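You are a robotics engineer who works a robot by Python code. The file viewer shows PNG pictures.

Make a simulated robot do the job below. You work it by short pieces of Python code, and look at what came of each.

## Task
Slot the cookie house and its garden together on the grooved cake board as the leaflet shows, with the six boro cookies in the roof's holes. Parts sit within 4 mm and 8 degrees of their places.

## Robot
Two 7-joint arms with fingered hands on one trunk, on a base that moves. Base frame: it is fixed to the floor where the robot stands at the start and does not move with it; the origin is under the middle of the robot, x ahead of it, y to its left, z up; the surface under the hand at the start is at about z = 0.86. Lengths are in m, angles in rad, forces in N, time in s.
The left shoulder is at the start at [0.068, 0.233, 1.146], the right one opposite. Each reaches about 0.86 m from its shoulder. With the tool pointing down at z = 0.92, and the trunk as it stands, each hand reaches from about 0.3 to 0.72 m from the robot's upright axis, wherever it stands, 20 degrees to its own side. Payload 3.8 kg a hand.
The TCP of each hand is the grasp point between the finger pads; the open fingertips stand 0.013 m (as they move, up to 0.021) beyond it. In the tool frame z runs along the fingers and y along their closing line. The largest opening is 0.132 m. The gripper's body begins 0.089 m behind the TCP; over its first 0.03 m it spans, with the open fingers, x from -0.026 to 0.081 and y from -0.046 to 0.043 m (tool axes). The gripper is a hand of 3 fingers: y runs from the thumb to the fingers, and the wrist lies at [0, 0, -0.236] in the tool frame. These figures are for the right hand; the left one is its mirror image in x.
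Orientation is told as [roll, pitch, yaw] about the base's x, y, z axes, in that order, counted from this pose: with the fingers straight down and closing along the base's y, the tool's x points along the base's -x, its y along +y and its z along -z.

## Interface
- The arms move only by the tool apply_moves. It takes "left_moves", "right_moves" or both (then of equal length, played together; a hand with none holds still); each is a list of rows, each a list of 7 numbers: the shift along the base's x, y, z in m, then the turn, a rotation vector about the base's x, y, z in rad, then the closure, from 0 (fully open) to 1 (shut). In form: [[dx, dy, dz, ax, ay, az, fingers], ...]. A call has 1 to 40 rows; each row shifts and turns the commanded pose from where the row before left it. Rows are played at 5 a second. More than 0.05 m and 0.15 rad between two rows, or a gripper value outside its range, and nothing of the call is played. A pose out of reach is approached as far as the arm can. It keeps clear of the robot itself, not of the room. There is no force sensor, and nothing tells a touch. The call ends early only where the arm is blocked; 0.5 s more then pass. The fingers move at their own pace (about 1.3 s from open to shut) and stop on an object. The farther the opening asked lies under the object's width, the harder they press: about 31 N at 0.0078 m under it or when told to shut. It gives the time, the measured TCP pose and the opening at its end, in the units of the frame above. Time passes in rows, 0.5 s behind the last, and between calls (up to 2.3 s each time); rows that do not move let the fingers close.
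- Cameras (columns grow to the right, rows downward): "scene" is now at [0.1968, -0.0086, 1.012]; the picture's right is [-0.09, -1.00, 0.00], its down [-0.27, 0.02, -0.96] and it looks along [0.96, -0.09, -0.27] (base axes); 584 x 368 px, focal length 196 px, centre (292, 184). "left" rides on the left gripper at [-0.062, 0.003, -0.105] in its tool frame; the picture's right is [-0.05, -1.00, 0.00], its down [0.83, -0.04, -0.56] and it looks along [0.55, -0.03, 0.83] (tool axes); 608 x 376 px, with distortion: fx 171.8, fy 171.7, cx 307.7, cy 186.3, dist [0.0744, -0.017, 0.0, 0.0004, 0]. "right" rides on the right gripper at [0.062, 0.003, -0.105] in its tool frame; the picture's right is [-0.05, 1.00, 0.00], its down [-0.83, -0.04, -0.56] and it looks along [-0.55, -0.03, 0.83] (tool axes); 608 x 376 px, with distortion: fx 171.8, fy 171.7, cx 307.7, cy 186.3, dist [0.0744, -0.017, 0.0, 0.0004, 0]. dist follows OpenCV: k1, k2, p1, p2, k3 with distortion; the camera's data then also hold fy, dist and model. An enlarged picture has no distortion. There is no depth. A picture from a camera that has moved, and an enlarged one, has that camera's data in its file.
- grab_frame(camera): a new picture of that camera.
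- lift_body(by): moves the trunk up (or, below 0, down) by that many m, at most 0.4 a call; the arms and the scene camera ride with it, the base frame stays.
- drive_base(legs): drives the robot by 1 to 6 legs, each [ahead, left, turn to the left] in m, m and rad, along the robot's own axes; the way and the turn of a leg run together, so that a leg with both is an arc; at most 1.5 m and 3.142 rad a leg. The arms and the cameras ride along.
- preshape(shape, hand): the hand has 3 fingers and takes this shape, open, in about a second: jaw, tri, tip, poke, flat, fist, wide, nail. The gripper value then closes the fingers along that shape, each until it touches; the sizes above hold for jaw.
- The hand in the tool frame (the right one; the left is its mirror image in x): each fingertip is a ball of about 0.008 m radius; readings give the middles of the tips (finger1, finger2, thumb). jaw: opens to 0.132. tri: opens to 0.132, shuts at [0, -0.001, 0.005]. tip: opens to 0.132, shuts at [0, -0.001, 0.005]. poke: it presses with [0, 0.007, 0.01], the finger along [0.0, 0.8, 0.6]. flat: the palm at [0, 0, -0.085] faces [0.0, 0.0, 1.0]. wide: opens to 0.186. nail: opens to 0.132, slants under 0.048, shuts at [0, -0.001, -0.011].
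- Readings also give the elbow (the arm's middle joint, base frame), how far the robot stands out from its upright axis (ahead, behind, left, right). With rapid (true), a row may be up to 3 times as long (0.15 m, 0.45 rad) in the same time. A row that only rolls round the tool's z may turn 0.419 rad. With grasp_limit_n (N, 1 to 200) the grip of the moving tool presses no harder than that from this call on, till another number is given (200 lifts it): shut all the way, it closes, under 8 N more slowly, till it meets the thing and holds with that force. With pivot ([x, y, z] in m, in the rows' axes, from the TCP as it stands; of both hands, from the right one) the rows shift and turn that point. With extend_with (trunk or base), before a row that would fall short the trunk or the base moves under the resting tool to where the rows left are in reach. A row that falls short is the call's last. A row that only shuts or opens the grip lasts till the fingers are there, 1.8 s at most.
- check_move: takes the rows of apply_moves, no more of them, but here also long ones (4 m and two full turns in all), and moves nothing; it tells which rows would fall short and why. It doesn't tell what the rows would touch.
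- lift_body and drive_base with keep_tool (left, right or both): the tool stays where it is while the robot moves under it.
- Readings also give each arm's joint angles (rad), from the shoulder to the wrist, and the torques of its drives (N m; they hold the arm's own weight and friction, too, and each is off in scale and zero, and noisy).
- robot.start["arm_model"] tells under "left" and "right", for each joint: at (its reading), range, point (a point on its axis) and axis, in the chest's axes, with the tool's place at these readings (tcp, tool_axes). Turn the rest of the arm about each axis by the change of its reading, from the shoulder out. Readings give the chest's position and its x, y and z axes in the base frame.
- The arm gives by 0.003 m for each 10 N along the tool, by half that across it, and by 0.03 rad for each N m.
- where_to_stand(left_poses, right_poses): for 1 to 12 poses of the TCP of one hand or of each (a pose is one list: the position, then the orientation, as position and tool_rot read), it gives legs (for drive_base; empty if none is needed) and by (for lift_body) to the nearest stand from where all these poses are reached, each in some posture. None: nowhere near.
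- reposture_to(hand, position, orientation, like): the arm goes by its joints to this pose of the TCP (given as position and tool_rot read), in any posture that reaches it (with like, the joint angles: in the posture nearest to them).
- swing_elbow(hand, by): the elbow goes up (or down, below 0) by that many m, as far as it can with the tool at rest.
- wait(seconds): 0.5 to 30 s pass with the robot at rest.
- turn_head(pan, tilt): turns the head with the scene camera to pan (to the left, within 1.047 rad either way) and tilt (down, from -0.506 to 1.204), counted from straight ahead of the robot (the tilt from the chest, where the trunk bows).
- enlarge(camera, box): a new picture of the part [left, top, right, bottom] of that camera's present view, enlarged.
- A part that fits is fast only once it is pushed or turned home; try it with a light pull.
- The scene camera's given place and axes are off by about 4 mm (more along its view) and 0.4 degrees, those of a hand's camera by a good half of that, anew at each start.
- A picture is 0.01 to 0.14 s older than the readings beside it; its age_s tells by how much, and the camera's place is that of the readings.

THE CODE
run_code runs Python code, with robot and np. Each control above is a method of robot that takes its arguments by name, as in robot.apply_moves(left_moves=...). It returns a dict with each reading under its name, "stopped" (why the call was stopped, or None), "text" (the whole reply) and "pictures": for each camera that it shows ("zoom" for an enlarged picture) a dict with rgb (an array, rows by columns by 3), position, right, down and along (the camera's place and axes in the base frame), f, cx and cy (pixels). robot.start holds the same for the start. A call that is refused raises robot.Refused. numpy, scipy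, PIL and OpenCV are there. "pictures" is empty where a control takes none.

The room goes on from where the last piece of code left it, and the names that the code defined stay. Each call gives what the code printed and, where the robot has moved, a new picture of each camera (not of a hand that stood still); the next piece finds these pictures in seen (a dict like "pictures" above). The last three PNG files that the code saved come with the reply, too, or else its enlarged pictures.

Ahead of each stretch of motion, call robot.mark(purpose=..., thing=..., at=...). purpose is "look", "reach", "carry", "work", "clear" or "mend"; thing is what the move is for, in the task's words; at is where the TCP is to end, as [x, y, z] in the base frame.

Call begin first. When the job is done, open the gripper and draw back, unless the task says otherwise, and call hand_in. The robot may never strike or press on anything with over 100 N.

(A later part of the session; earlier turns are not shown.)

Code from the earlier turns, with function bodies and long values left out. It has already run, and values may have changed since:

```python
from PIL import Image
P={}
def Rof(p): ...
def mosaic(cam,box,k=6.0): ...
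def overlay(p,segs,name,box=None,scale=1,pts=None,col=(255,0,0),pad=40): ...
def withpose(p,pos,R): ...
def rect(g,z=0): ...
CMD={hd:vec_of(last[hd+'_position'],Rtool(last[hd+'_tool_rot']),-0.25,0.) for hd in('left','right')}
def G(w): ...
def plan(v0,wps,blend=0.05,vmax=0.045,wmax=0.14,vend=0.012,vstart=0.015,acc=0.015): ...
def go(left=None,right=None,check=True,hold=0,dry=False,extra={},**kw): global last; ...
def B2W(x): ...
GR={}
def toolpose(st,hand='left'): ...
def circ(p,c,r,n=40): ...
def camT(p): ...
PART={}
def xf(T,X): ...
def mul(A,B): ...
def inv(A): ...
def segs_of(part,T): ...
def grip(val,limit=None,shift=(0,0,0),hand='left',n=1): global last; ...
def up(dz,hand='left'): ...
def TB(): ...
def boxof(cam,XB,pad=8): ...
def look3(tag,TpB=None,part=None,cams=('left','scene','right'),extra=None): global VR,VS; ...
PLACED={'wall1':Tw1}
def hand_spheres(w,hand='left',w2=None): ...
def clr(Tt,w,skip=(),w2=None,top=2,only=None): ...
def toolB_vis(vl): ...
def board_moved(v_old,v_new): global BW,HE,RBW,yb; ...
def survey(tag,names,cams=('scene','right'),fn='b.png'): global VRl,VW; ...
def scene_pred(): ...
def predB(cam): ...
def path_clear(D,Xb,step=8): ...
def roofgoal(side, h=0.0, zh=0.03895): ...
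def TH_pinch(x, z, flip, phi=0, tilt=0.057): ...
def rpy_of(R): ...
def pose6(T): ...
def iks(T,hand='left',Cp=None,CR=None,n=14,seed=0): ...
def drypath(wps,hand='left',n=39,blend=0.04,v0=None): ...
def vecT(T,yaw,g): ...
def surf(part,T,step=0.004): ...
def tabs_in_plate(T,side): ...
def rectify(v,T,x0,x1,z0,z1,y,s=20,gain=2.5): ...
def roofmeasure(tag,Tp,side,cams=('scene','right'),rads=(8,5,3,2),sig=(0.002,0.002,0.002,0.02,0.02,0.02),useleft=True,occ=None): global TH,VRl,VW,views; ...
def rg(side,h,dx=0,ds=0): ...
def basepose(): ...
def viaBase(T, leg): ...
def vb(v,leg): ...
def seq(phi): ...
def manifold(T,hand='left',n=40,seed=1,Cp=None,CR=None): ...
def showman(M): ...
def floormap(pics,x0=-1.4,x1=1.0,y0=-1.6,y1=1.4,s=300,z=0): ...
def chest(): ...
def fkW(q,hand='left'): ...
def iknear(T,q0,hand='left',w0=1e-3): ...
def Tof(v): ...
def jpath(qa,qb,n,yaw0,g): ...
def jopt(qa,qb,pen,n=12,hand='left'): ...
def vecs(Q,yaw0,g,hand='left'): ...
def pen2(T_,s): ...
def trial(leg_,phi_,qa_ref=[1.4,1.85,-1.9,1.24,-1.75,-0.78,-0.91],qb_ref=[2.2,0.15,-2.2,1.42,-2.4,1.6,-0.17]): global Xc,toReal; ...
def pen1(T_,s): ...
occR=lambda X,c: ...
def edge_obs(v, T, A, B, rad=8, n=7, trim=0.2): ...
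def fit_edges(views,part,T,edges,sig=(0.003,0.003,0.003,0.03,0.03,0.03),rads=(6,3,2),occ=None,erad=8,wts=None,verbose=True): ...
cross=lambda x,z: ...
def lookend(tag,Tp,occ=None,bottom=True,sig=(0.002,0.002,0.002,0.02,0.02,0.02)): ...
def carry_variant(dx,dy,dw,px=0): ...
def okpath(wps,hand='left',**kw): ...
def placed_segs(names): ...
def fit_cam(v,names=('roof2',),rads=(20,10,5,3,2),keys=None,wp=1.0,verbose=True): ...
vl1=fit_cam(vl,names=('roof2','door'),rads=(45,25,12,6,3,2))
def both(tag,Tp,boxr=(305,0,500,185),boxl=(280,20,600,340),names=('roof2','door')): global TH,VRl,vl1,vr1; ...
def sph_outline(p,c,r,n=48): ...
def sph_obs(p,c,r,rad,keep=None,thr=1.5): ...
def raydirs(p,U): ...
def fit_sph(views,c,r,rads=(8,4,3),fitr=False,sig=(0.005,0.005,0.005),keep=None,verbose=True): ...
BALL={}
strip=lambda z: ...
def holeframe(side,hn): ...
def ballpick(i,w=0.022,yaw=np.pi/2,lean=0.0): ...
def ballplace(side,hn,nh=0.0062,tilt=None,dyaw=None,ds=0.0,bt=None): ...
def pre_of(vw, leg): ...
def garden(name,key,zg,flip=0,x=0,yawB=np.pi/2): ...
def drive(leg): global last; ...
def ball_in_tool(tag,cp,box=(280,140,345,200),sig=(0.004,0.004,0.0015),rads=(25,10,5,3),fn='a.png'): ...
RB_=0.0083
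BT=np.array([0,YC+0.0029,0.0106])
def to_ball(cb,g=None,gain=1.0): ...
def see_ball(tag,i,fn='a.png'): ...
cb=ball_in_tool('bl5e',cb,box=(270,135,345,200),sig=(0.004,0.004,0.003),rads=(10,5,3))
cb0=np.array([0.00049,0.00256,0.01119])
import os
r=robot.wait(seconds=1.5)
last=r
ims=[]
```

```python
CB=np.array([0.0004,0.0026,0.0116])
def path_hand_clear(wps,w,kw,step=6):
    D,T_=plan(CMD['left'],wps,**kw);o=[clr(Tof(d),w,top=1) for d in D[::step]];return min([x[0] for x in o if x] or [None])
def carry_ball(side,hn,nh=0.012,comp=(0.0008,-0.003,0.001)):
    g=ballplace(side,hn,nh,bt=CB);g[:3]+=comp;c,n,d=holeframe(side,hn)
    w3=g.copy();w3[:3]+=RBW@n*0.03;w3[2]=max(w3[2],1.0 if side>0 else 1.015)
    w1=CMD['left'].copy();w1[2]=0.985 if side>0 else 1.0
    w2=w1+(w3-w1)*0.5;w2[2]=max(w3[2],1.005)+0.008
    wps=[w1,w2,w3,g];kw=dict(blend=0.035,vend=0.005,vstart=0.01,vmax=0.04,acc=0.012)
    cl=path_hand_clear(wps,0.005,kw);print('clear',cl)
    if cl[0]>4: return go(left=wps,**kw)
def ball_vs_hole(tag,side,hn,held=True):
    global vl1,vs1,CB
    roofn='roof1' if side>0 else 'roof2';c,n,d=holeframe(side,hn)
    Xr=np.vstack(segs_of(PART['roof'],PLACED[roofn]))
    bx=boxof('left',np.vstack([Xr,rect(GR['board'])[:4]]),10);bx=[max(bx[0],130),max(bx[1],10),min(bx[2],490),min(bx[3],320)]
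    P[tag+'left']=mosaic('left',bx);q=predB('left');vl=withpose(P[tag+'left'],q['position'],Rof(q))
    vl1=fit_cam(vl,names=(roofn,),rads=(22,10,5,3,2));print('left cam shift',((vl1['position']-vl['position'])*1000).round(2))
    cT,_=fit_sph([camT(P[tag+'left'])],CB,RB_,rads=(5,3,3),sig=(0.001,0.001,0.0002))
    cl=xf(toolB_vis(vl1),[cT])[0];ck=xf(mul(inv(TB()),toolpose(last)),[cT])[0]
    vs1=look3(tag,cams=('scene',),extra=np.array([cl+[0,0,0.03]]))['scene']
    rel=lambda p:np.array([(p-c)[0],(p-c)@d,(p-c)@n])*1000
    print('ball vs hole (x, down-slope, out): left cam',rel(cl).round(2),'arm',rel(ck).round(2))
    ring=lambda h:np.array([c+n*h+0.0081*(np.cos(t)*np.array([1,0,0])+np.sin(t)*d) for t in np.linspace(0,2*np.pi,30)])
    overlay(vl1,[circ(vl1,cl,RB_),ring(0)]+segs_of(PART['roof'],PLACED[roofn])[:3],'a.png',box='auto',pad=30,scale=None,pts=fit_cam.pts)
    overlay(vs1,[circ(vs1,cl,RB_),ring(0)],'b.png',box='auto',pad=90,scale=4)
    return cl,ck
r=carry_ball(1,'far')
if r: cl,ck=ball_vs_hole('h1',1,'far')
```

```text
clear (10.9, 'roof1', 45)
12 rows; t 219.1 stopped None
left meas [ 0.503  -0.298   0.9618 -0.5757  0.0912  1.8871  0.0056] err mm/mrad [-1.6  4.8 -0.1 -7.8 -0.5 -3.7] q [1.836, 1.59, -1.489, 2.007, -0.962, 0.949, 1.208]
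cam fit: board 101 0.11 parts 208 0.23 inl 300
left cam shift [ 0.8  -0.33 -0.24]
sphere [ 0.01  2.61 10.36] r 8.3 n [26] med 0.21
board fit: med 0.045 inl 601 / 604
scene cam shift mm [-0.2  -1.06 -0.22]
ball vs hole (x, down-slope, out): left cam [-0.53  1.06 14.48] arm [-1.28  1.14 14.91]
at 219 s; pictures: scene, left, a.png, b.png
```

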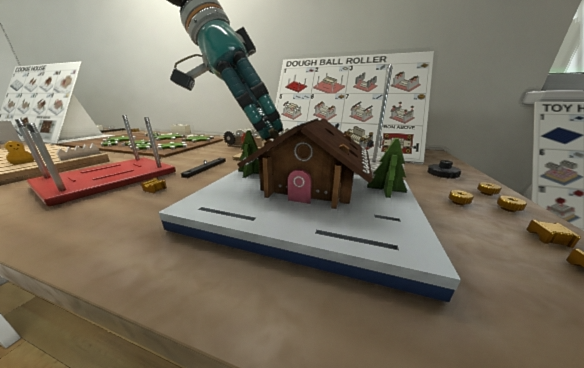

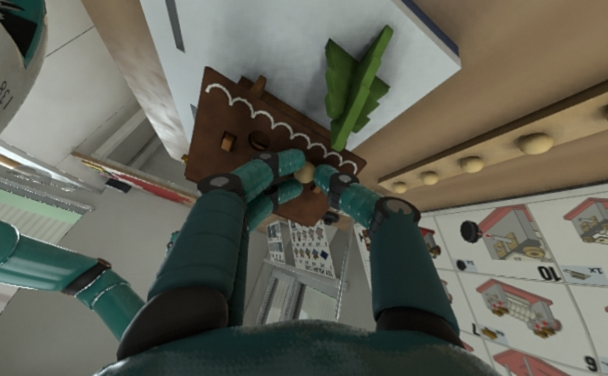

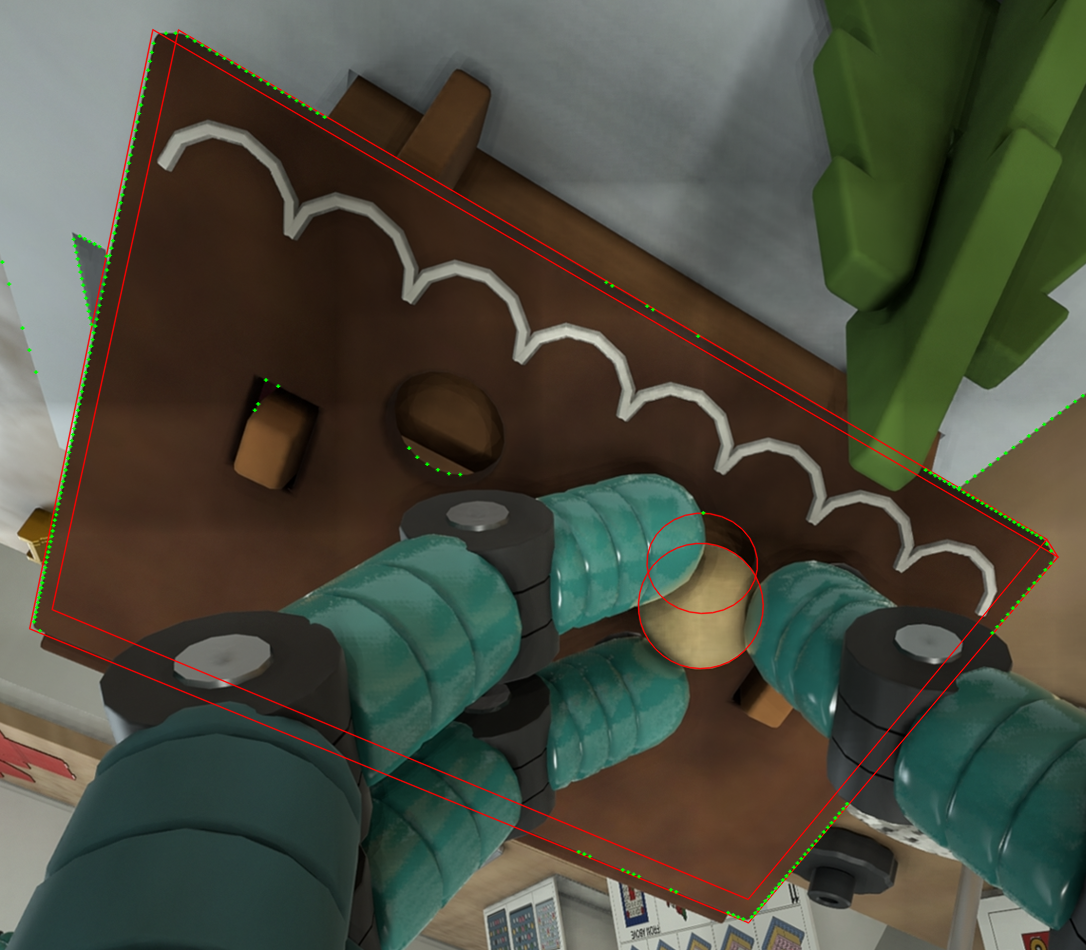

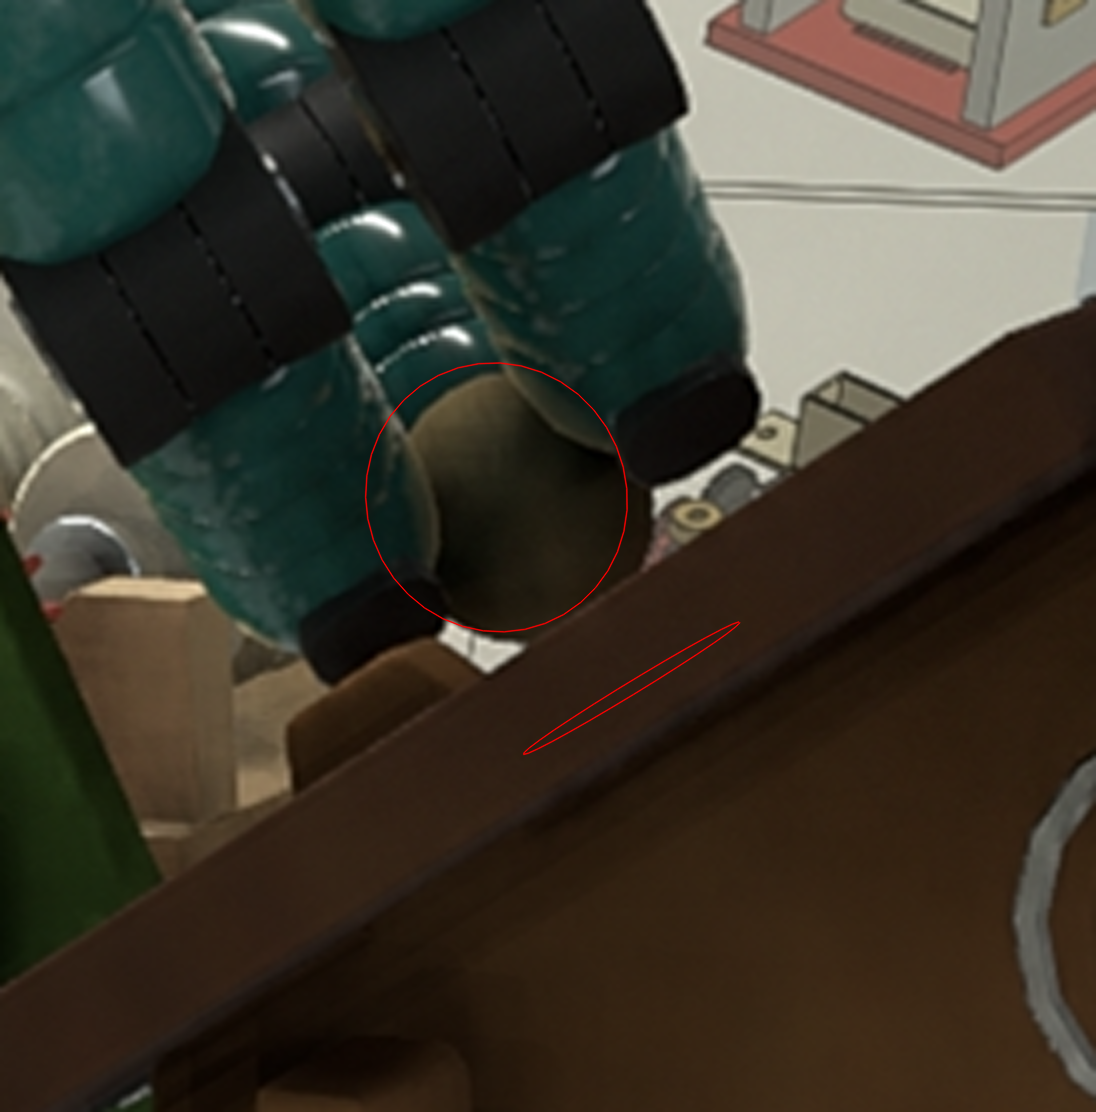

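```python
RB_=0.00838
def ball_vs_hole(tag,side,hn):
    global vl1,vs1
    roofn='roof1' if side>0 else 'roof2';c,n,d=holeframe(side,hn)
    Xr=np.vstack(segs_of(PART['roof'],PLACED[roofn]))
    bx=boxof('left',np.vstack([Xr,rect(GR['board'])[:4]]),10);bx=[max(bx[0],130),max(bx[1],10),min(bx[2],490),min(bx[3],320)]
    P[tag+'left']=mosaic('left',bx);q=predB('left');vl=withpose(P[tag+'left'],q['position'],Rof(q))
    vl1=fit_cam(vl,names=(roofn,),rads=(22,10,5,3,2));print('left cam shift',((vl1['position']-vl['position'])*1000).round(2))
    cT,_=fit_sph([camT(P[tag+'left'])],CB,RB_,rads=(5,3,3),sig=(0.001,0.001,0.00003))
    cl=xf(toolB_vis(vl1),[cT])[0];ck=xf(mul(inv(TB()),toolpose(last)),[cT])[0]
    vs1=look3(tag,cams=('scene',),extra=np.array([cl+[0,0,0.03]]))['scene']
    rel=lambda p:np.array([(p-c)[0],(p-c)@d,(p-c)@n])*1000
    print('ball vs hole (x, down-slope, out): left cam',rel(cl).round(2),'arm',rel(ck).round(2))
    ring=lambda h:np.array([c+n*h+0.0081*(np.cos(t)*np.array([1,0,0])+np.sin(t)*d) for t in np.linspace(0,2*np.pi,30)])
    ims=[]
    for v_,pad in((vl1,150),(vs1,90)):
        overlay(v_,[circ(v_,cl,RB_),ring(0)],'_t.png',box='auto',pad=pad,scale=None);im=Image.open('_t.png').copy();ims.append(im.resize((int(im.width*650/im.height),650),Image.LANCZOS))
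    os.remove('_t.png');out=Image.new('RGB',(ims[0].width+ims[1].width,650));out.paste(ims[0],(0,0));out.paste(ims[1],(ims[0].width,0));out.save('a.png')
    return cl,ck
def lower_ball(cl,side,hn,nh=0.0056,ds=-0.0003,gain=0.8):
    c,n,d=holeframe(side,hn);e=c+n*nh+d*ds-cl;en=(e@n)*n;et=(e-en)*gain
    w1=CMD['left'].copy();w1[:3]+=RBW@(et+en*0.45);w2=CMD['left'].copy();w2[:3]+=RBW@(et+en)
    return go(left=[w1,w2],blend=0.001,vstart=0.003,vmax=0.004,vend=0.0012,acc=0.0015)
c,n,d=holeframe(1,'far');cl=c+np.array([-0.0003,0,0])+d*0.0003+n*0.0132
lower_ball(cl,1,'far')
cl,ck=ball_vs_hole('h1b',1,'far')
```

```text
4 rows; t 220.1 stopped None
left meas [ 0.5027 -0.303   0.955  -0.5757  0.0912  1.8871  0.0057] err mm/mrad [-1.4  4.3 -0.8 -7.8 -0.5 -3.7] q [1.827, 1.576, -1.494, 2.011, -0.979, 0.93, 1.22]
cam fit: board 95 0.07 parts 232 0.12 inl 319
left cam shift [ 0.08  0.31 -0.44]
sphere [ 0.73  2.59 11.6 ] r 8.38 n [26] med 0.24
board fit: med 0.043 inl 600 / 604
scene cam shift mm [-0.23 -1.03 -0.25]
ball vs hole (x, down-slope, out): left cam [-0.33  0.52  5.06] arm [-0.43  0.02  5.25]
at 220 s; pictures: scene, left, a.png
```

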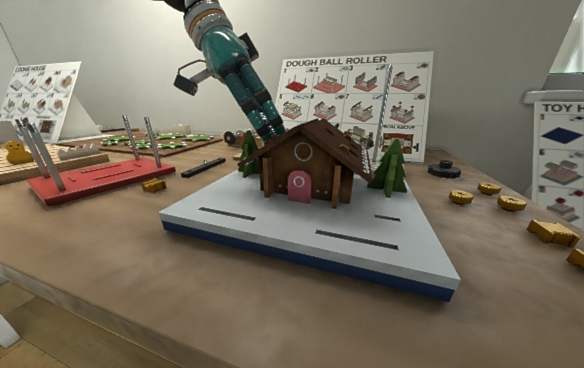

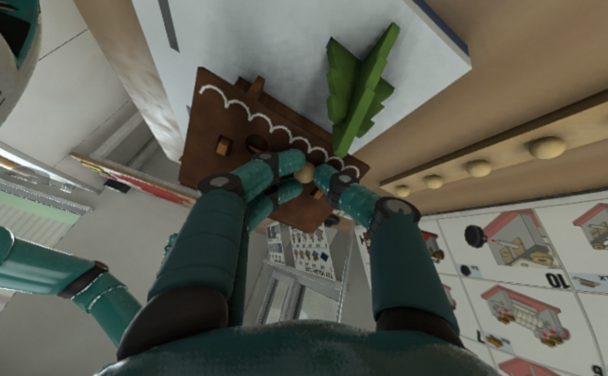

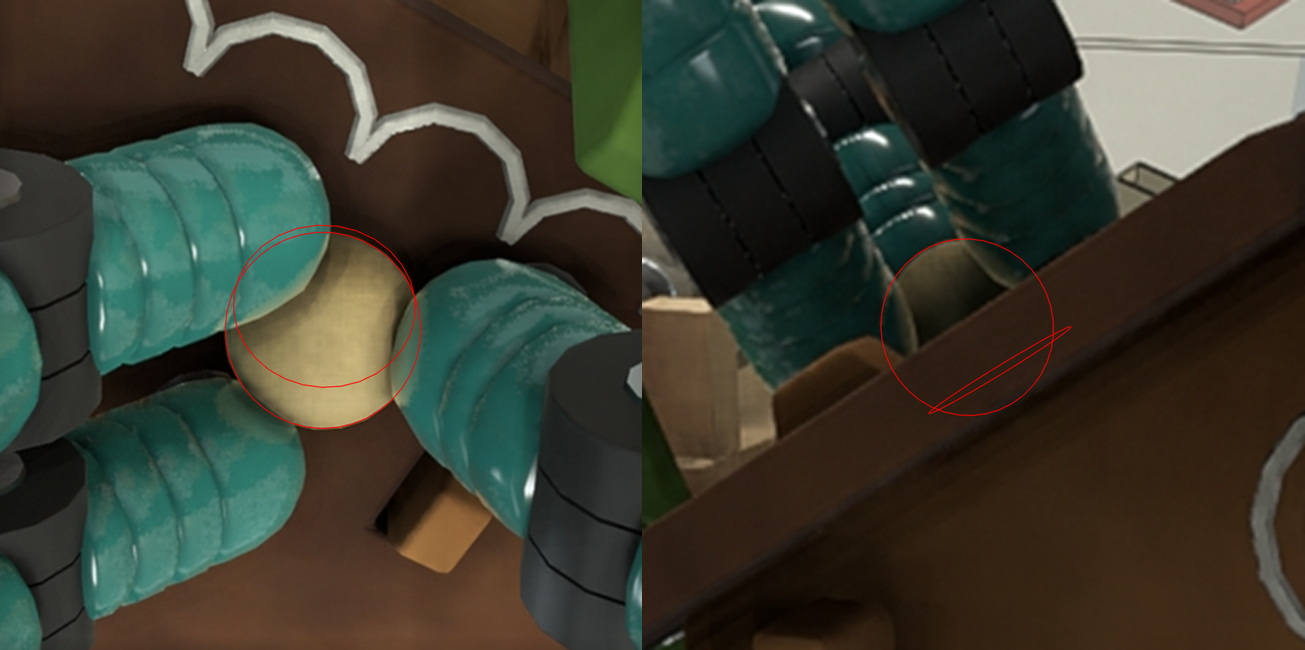

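```python
robot.mark(purpose='clear',thing='boro cookie 1',at=CMD['left'][:3].tolist())
grip(G(0.013),n=1)
def ball_seat(tag,side,hn):
    roofn='roof1' if side>0 else 'roof2';c,n,d=holeframe(side,hn)
    P[tag]=mosaic('left',[265,130,350,205]);v=withpose(P[tag],vl1['position'],Rof(vl1))
    best=None
    cs_=c+n*0.004;cf,_=fit_sph([v],cs_,RB_,rads=(12,6,3),sig=(0.003,0.003,0.003),verbose=False)
    ray_=(cf-v['position'])/np.linalg.norm(cf-v['position'])
    A=np.c_[ray_,-n];t=np.linalg.lstsq(A,c-v['position'],rcond=None)[0];miss=np.linalg.norm(v['position']+ray_*t[0]-c-n*t[1])
    print('seat: by size',np.round([(cf-c)[0]*1000,(cf-c)@d*1000,(cf-c)@n*1000],2),' on the axis at %.2f mm, miss %.2f'%(t[1]*1000,miss*1000))
    overlay(v,[circ(v,cf,RB_)],'a.png',box='auto',pad=110,scale=None,pts=fit_sph.OB[0]);return c+n*t[1]
SEAT={};SEAT[(1,'far')]=ball_seat('h1c',1,'far')
```

```text
t 221.0 stopped None
left meas [ 0.5025 -0.3029  0.9551 -0.5754  0.0902  1.8873  0.0115] err mm/mrad [-1.6  4.4 -0.7 -7.5 -1.5 -3.4] q [1.827, 1.576, -1.494, 2.012, -0.979, 0.93, 1.22]
[[-0.012, 0.0133, 0.0064], [0.0122, 0.0149, 0.0051], [-0.0002, -0.0154, 0.0046]]
seat: by size [0.1  0.13 3.95]  on the axis at 3.85 mm, miss 0.17
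at 221 s; pictures: scene, left, a.png
```

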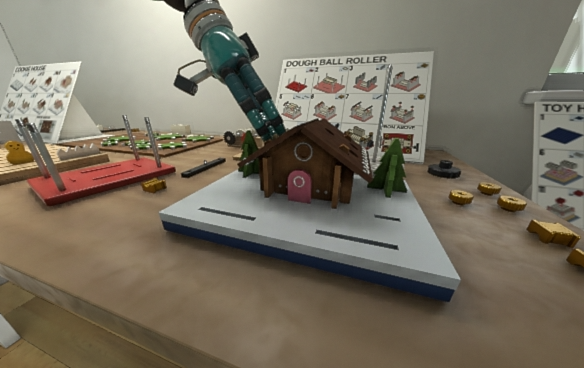

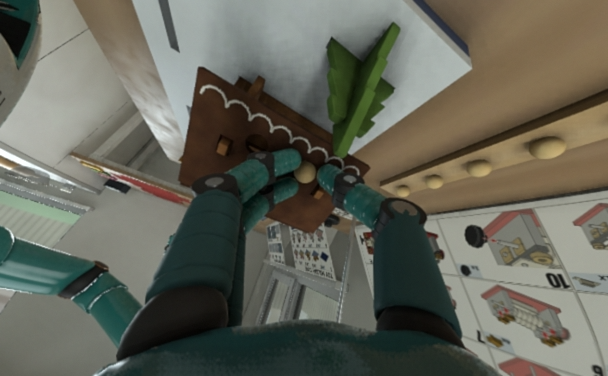

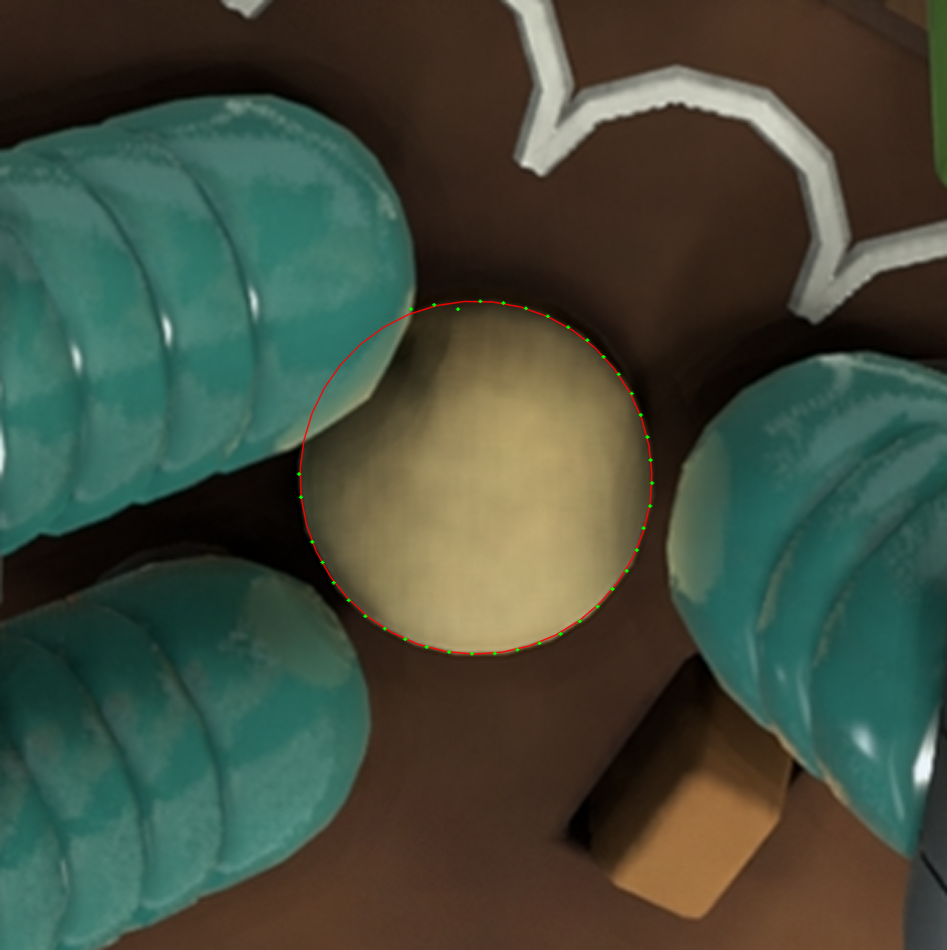

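```python
def seat_clear(wps,w,kw,skip=()):
    D,T_=plan(CMD['left'],wps,**kw);S=hand_spheres(w);m=9
    for d in D[::4]:
        X=xf(Tof(d),S[:,:3])
        for k,c in SEAT.items():
            if k not in skip: m=min(m,(np.linalg.norm(X-B2W(c),axis=1)-S[:,3]-RB_).min())
    return round(m*1000,1)
ERRP=np.array([-0.0005,0.0038,-0.001])
def to_strip(i,frm):
    side,hn=frm;c,n,d=holeframe(side,hn)
    g=ballpick(i,0.019);g[:3]-=ERRP;g[2]+=0.006
    w1=CMD['left'].copy();w1[:3]+=RBW@n*0.032;w1[6]=G(0.017)
    w3=g.copy();w3[2]=0.985 if side>0 else 1.0
    w2=w1+(w3-w1)*0.45;w2[2]=max(w1[2],1.005 if side>0 else 1.02)+0.005
    wps=[w1,w2,w3,g];kw=dict(blend=[0.014,0.04,0.04],vend=0.005,vstart=0.005,vmax=0.042,acc=0.012)
    D,T_=plan(CMD['left'],wps,**kw);cl=min(x[0] for x in [clr(Tof(d_),0.017,top=1) for d_ in D[8::5]] if x);sc=seat_clear(wps,0.017,kw,skip=(frm,));print('clear',cl,sc)
    robot.mark(purpose='reach',thing='boro cookie %d'%(6-i),at=ballpick(i)[:3].tolist())
    if cl[0]>3 and sc>3:
        r=go(left=wps,**kw)
        if r: return see_ball('bl%d'%i,i)
cb=to_strip(4,(1,'far'))
```

```text
clear (7.6, 'roof1', 45) 9000
12 rows; t 223.8 stopped None
left meas [ 0.6738 -0.2239  0.8908 -0.0092 -0.0006  1.413   0.0172] err mm/mrad [ 0.3  2.1 -1.2 -9.2 -0.6  2.3] q [1.84, 1.127, -1.58, 1.248, -1.335, 1.363, 0.59]
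pred [-1.71  3.77 16.37]
sphere [-1.05  2.28 17.75] r 8.38 n [42] med 0.23
at 224 s; pictures: scene, left, a.png
```

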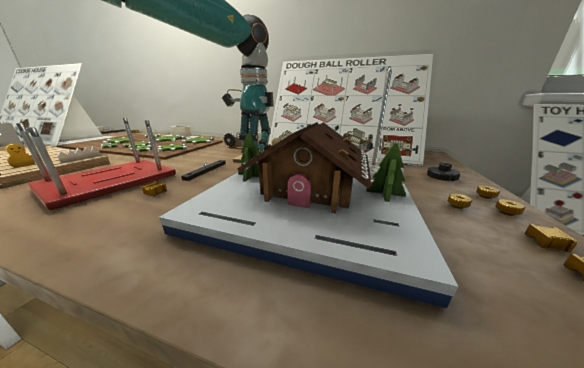

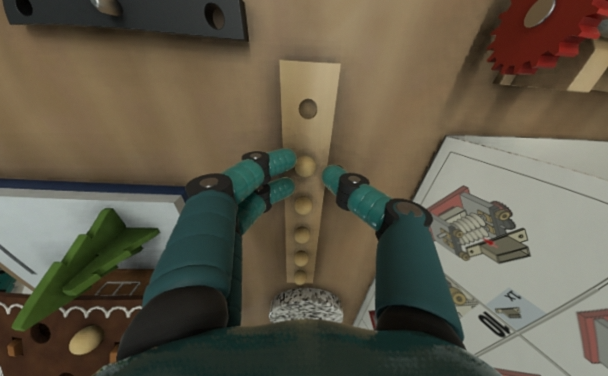

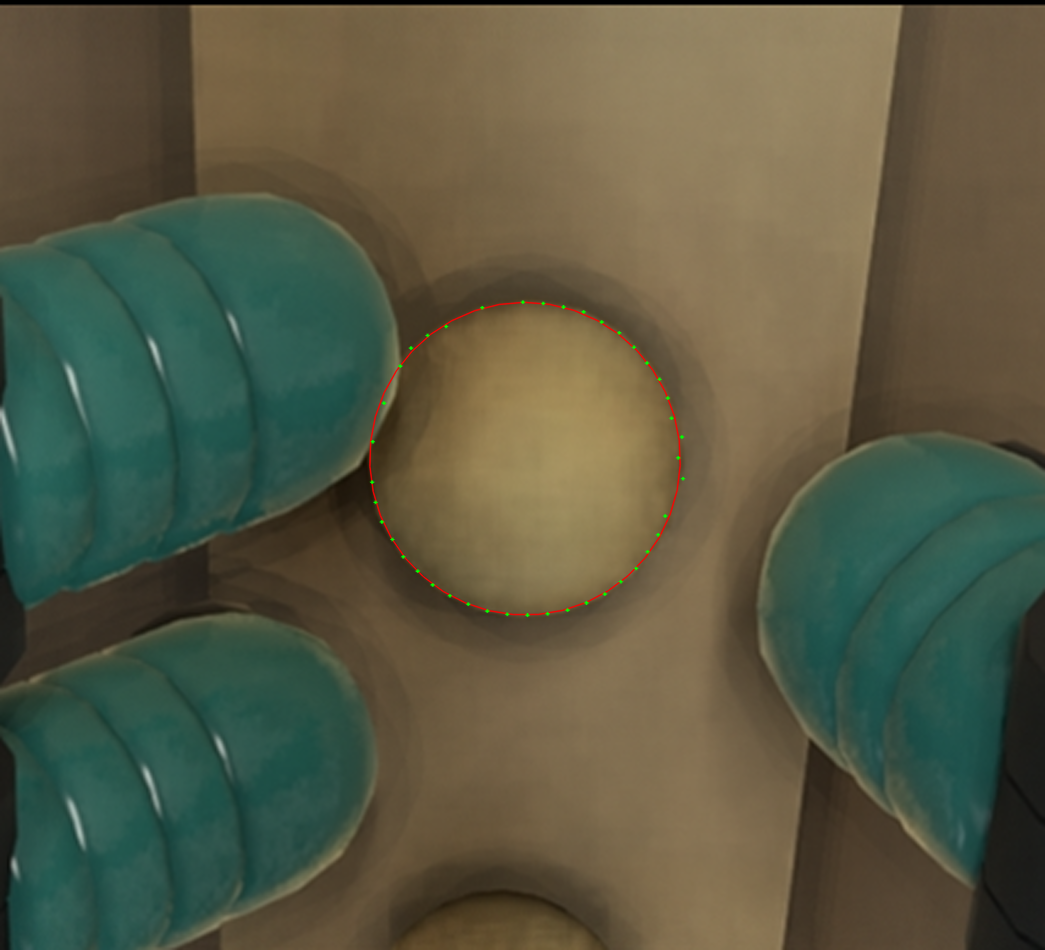

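```python
def see_ball(tag,i,fn='a.png'):
    cp=xf(inv(toolpose(last)),[B2W(BALL[i])])[0];P[tag]=mosaic('left',[270,135,345,200]);v=camT(P[tag])
    c,_=fit_sph([v],cp,0.0083,rads=(14,6,3),sig=(0.004,0.004,0.001),verbose=False);o=v['position'];c2=o+(c-o)*(cp[2]-o[2])/(c[2]-o[2])
    print('ball in tool: arm',(cp*1000).round(2),'seen',(c*1000).round(2),'used',(c2*1000).round(2))
    overlay(v,[circ(v,c,0.0083)],fn,box='auto',pad=130,scale=2,pts=fit_sph.OB[0]);return c2
def take_ball(i,cb):
    global CB
    v=to_ball(cb,G(0.015));v[2]-=0.0003
    go(left=[v],vstart=0.003,vend=0.002,vmax=0.004,acc=0.002)
    c=see_ball('bl%db'%i,i,'b.png')
    if np.abs(c-BT)[:2].max()>0.0018 or not 0.0095<c[2]<0.0122: print('not centred');return None
    grip(1.0,3);c=see_ball('bl%dc'%i,i);CB=np.array([0.0005,0.0026,c[2]+0.0004]);return c
cb=np.array([-0.00174,0.00228,0.01637])
c=take_ball(4,cb)
```

```text
3 rows; t 224.8 stopped None
left meas [ 0.6738 -0.2209  0.885  -0.0102 -0.0004  1.413   0.0148] err mm/mrad [ -0.3   3.5  -0.9 -10.2  -0.5   2.3] q [1.827, 1.127, -1.581, 1.244, -1.339, 1.353, 0.586]
ball in tool: arm [ 1.3   3.29 10.6 ] seen [ 0.5   2.43 10.73] used [ 0.43  2.43 10.6 ]
t 225.7 stopped None
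left meas [ 0.6738 -0.2212  0.8853 -0.0102 -0.0004  1.413   0.0062] err mm/mrad [ -0.3   3.2  -0.6 -10.2  -0.5   2.3] q [1.827, 1.127, -1.581, 1.244, -1.339, 1.354, 0.586]
[[-0.0122, 0.0104, 0.0052], [0.0121, 0.0128, 0.0049], [0.0002, -0.0118, 0.004]]
ball in tool: arm [ 1.    3.33 10.9 ] seen [ 0.34  2.79 10.24] used [ 0.7   2.79 10.9 ]
at 226 s; pictures: scene, left, b.png, a.png
```

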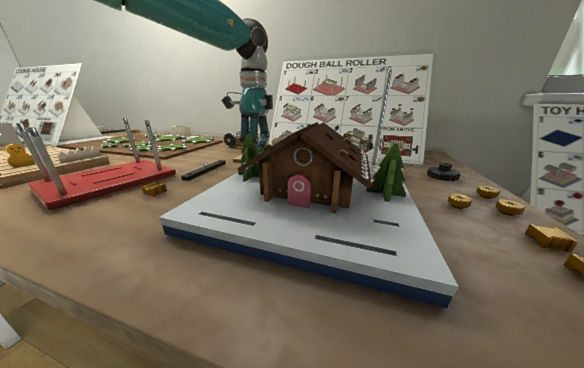

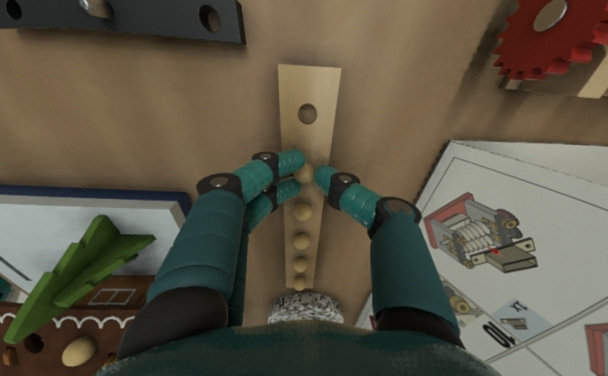

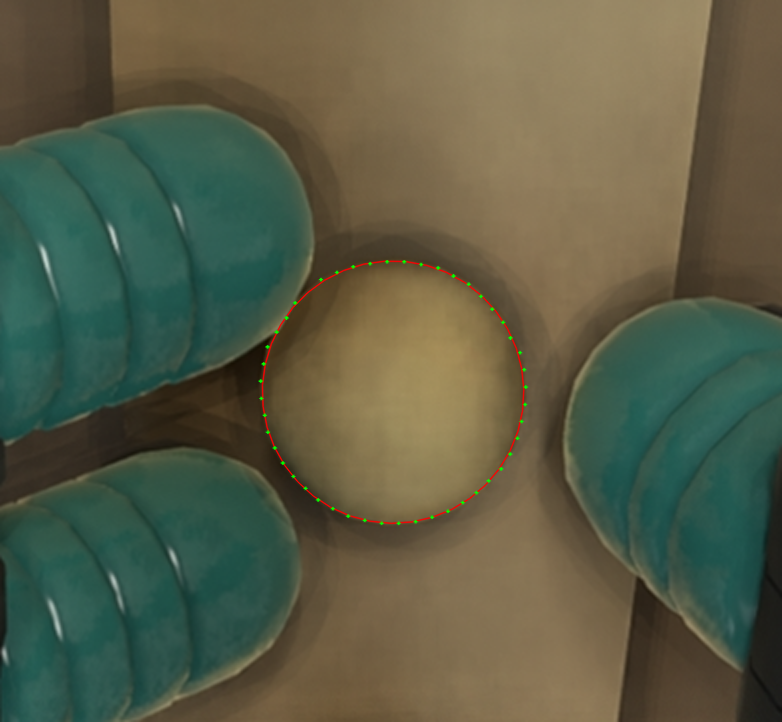

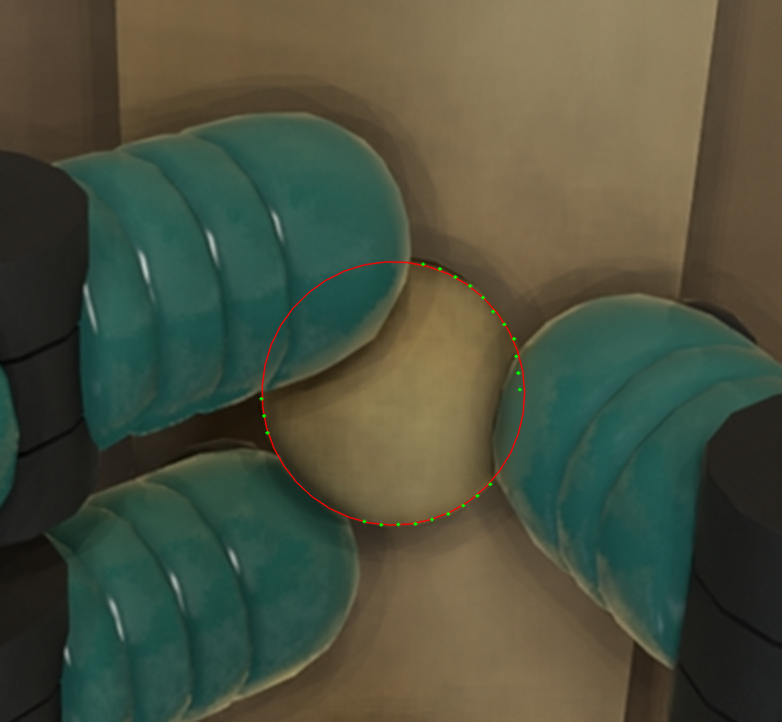

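```python
def carry_ball(k,side,hn,nh=0.0115,comp=(0.0014,-0.0044,0.0005),**pk):
    g=ballplace(side,hn,nh,bt=CB,**pk);g[:3]+=comp;c,n,d=holeframe(side,hn)
    robot.mark(purpose='carry',thing='boro cookie %d'%k,at=ballplace(side,hn,**pk)[:3].tolist())
    w3=g.copy();w3[:3]+=RBW@n*0.03;w3[2]=max(w3[2],1.0 if side>0 else 1.012)
    w1=CMD['left'].copy();w1[2]=0.985 if side>0 else 1.0
    w2=w1+(w3-w1)*0.5;w2[2]=max(w3[2],1.005 if side>0 else 1.018)+0.008
    wps=[w1,w2,w3,g];kw=dict(blend=0.035,vend=0.005,vstart=0.006,vmax=0.04,acc=0.012)
    cl=path_hand_clear(wps,0.006,kw);sc=seat_clear(wps,0.006,kw);print('clear',cl,sc)
    if cl[0]>3 and sc>5: return go(left=wps,**kw)
r=carry_ball(2,1,'near')
if r: cl,ck=ball_vs_hole('h2',1,'near')
```

```text
clear (7.9, 'roof1', 45) 13.1
12 rows; t 228.6 stopped None
left meas [ 0.4638 -0.2961  0.9613 -0.5692  0.0847  1.8917  0.0072] err mm/mrad [-1.7  2.5  0.7 -1.3 -7.   0.9] q [1.74, 1.639, -1.422, 2.154, -1.04, 0.902, 1.309]
cam fit: board 311 0.18 parts 146 0.46 inl 344
left cam shift [ 0.31  0.23 -0.97]
sphere [ 0.97  2.96 11.3 ] r 8.38 n [26] med 0.46
board fit: med 0.043 inl 599 / 601
scene cam shift mm [-0.15 -1.08 -0.19]
ball vs hole (x, down-slope, out): left cam [-0.22 -2.36 10.7 ] arm [-0.09 -2.85 11.39]
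at 229 s; pictures: scene, left, a.png
```

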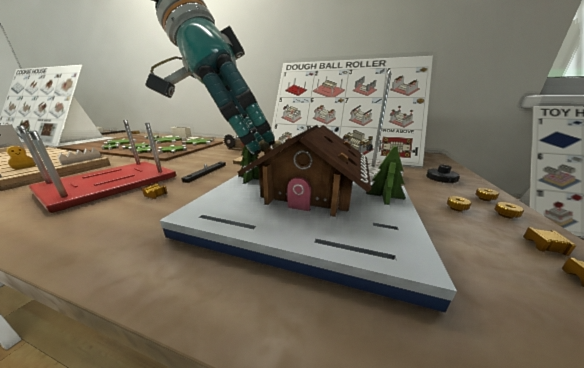

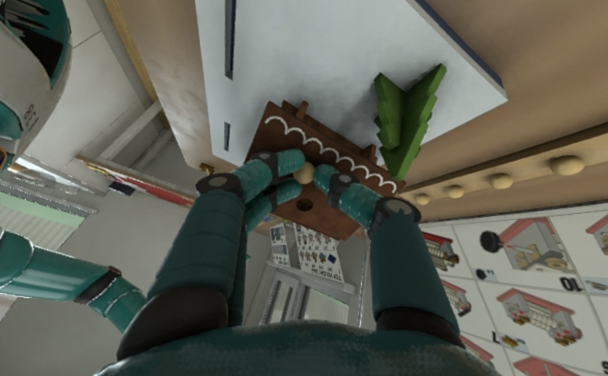

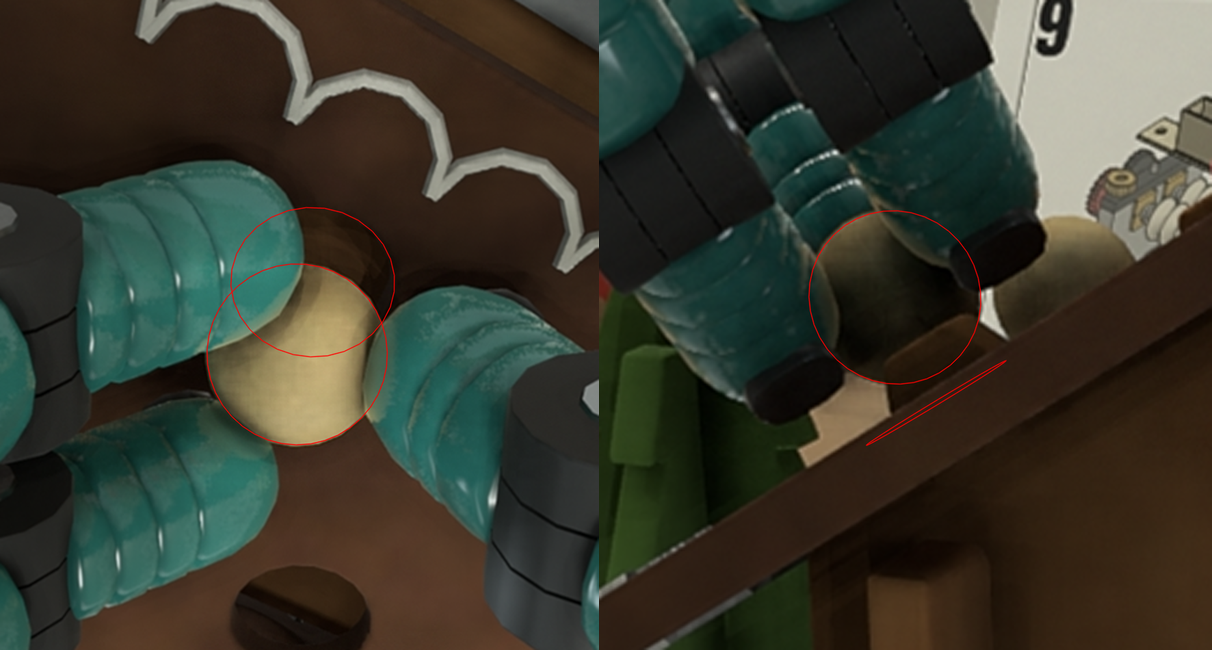

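```python
lower_ball(cl,1,'near',nh=0.0056,ds=-0.0002,gain=0.9)
cl,ck=ball_vs_hole('h2b',1,'near')
```

```text
3 rows; t 229.6 stopped None
left meas [ 0.4645 -0.2967  0.9549 -0.5692  0.0847  1.8917  0.0072] err mm/mrad [-1.   3.  -0.4 -1.3 -7.   0.9] q [1.728, 1.634, -1.428, 2.155, -1.052, 0.888, 1.306]
cam fit: board 313 0.18 parts 144 0.52 inl 348
left cam shift [-0.34  0.66 -0.77]
sphere [ 1.02  3.   11.3 ] r 8.38 n [26] med 0.37
board fit: med 0.039 inl 597 / 601
scene cam shift mm [-0.27 -1.13 -0.19]
ball vs hole (x, down-slope, out): left cam [-0.02  0.97  5.47] arm [0.69 0.16 5.76]
at 230 s; pictures: scene, left, a.png
```

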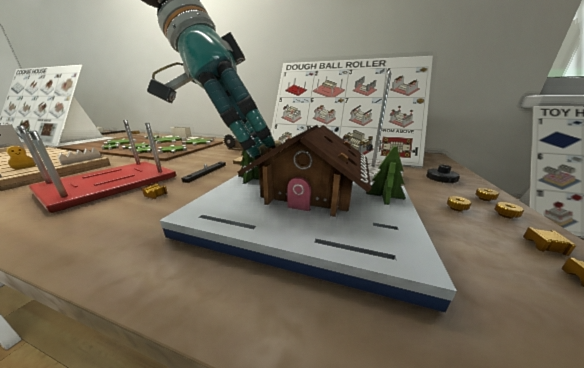

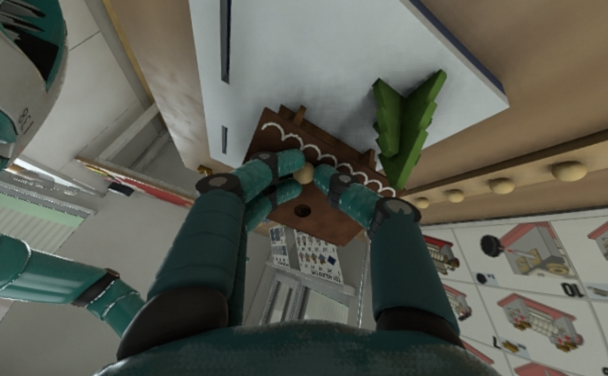

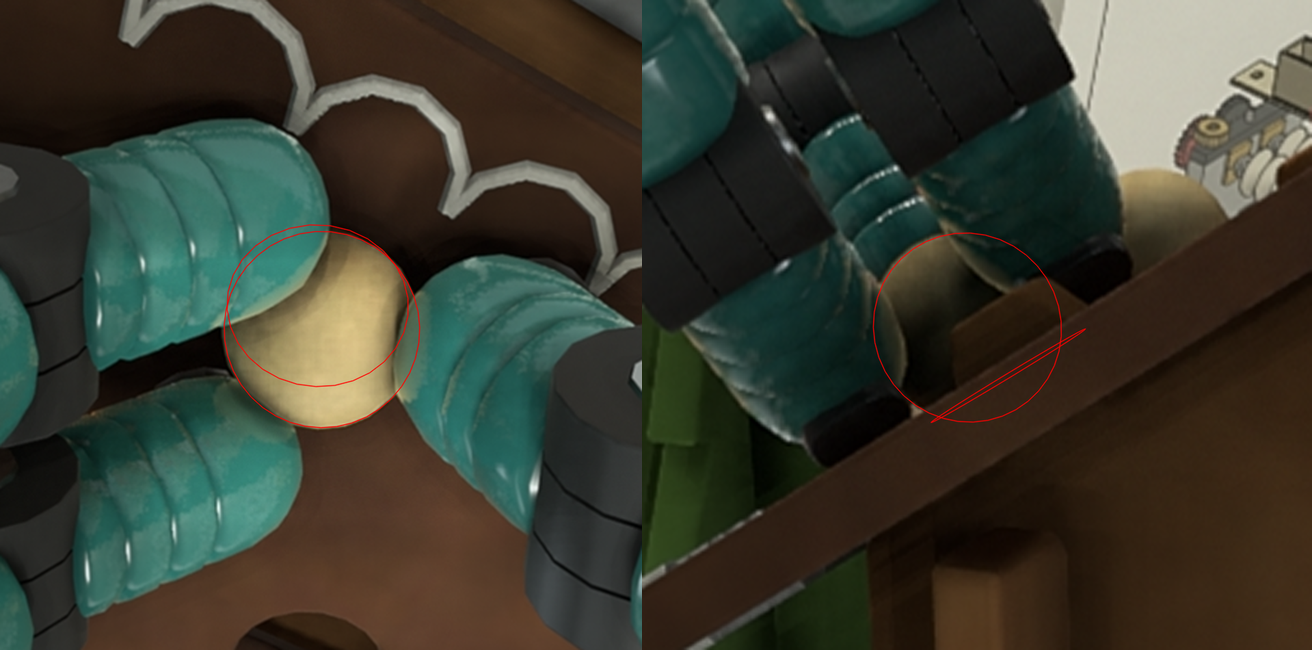

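```python
def release_ball(k,side,hn):
    robot.mark(purpose='clear',thing='boro cookie %d'%k,at=CMD['left'][:3].tolist())
    grip(G(0.0135),n=1);s=ball_seat('hs%d'%k,side,hn);c,n,d=holeframe(side,hn);os.replace('a.png','c.png')
    ok=0.0025<(s-c)@n<0.0052
    if ok: SEAT[(side,hn)]=s
    return ok
if release_ball(2,1,'near'): cb=to_strip(3,(1,'near'))
```

```text
t 230.6 stopped None
left meas [ 0.4646 -0.2968  0.955  -0.5692  0.0847  1.8917  0.0129] err mm/mrad [-0.9  2.9 -0.3 -1.3 -7.   0.9] q [1.728, 1.634, -1.428, 2.154, -1.052, 0.888, 1.306]
[[-0.0125, 0.0144, 0.0048], [0.0111, 0.0152, 0.0053], [-0.0004, -0.015, 0.0044]]
seat: by size [-0.19  0.21  4.26]  on the axis at 3.79 mm, miss 0.05
clear (7.2, 'gable2', 22) 6.9
12 rows; t 233.4 stopped None
left meas [ 0.6659 -0.261   0.8939 -0.0084 -0.0017  1.413   0.0172] err mm/mrad [-1.5  4.5  1.9 -8.4 -1.8  2.3] q [1.827, 1.051, -1.545, 1.244, -1.365, 1.377, 0.67]
ball in tool: arm [ 0.4   1.6  19.49] seen [-1.68  1.37 17.47] used [-0.66  1.34 19.49]
at 233 s; pictures: scene, left, c.png, a.png
```

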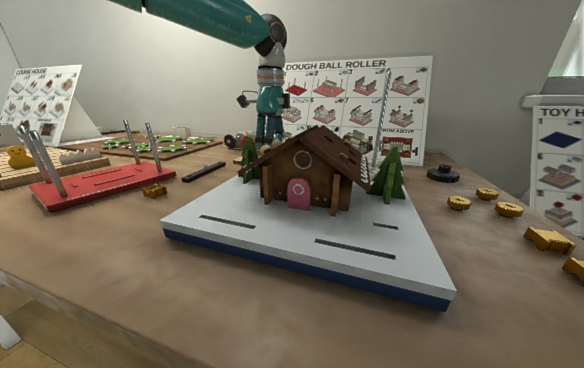

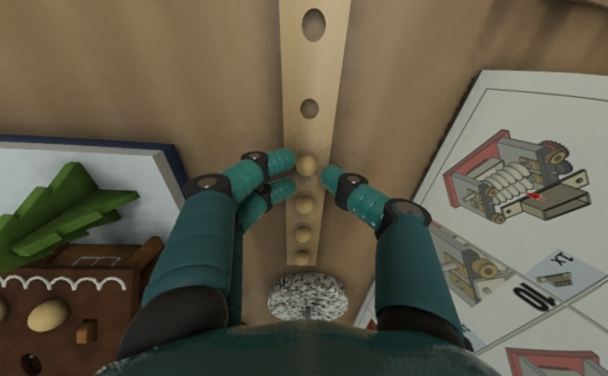

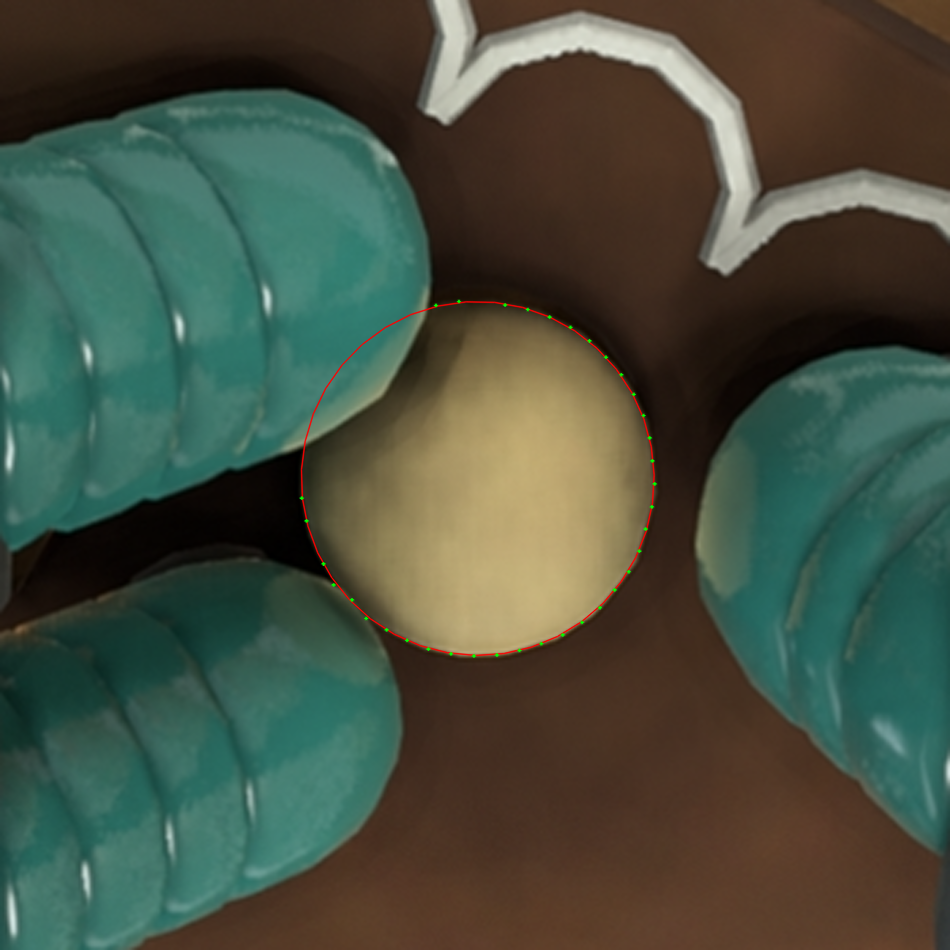

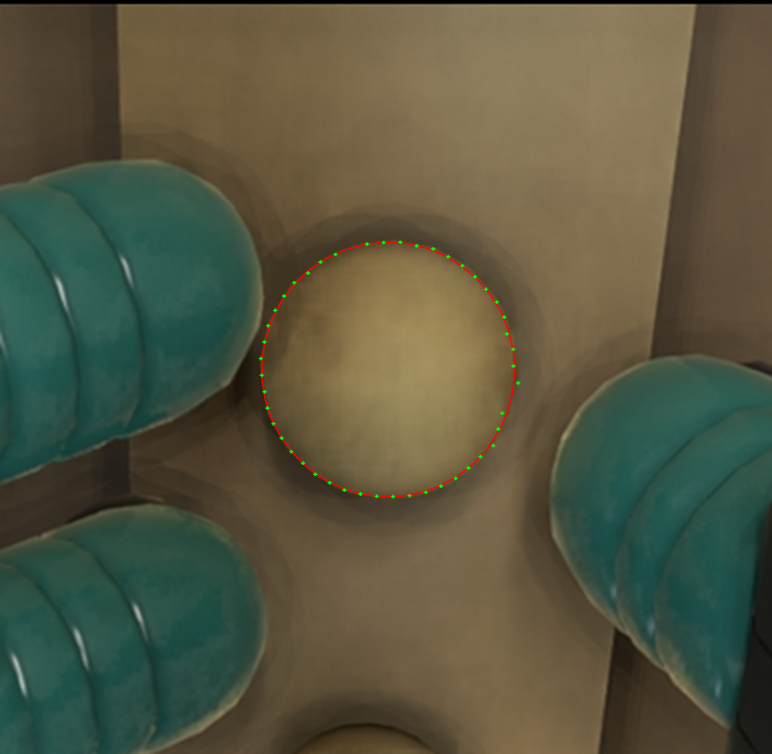

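```python
def depth_by_row(tag,i):
    P[tag]=mosaic('left',[275,60,345,270]);v=camT(P[tag]);Tt=toolpose(last);Ti=inv(Tt);o=v['position'];upT=Tt[1].T@np.array([0,0,1.])
    # strip edges give the depth, too: width 36.2 mm at the top
    res=[]
    for j in range(i,max(-1,i-3),-1):
        cp=xf(Ti,[B2W(BALL[j])])[0];c,_=fit_sph([v],cp,0.0083,rads=(12,5,3),sig=(0.004,0.004,0.003),verbose=False);d=(c-o);res.append(d/(-(d@upT)))
    out=[0.04*k/np.linalg.norm(res[k]-res[0]) for k in range(1,len(res))]
    print('ball z in tool by pitch',[round(float((o+res[0]*h)[2]*1000),2) for h in out]);return [o+res[0]*h for h in out]
cs_=depth_by_row('bl3r',3);print(np.round(np.array(cs_)*1000,2))
Cp,CR=chest();print('fk',fkW(last['left_joint angles'])[0],last['left_position'],last['chest position'])
```

```text
ball z in tool by pitch [17.63, 17.46]
[[-1.58  1.36 17.63]
 [-1.67  1.36 17.46]]
fk [ 0.6669 -0.2605  0.8909] [0.6659, -0.261, 0.8939] [0.0331, -0.3709, 1.133]
at 233 s; pictures: 2383_zoom.png, 2384_zoom.png, 2385_zoom.png
```

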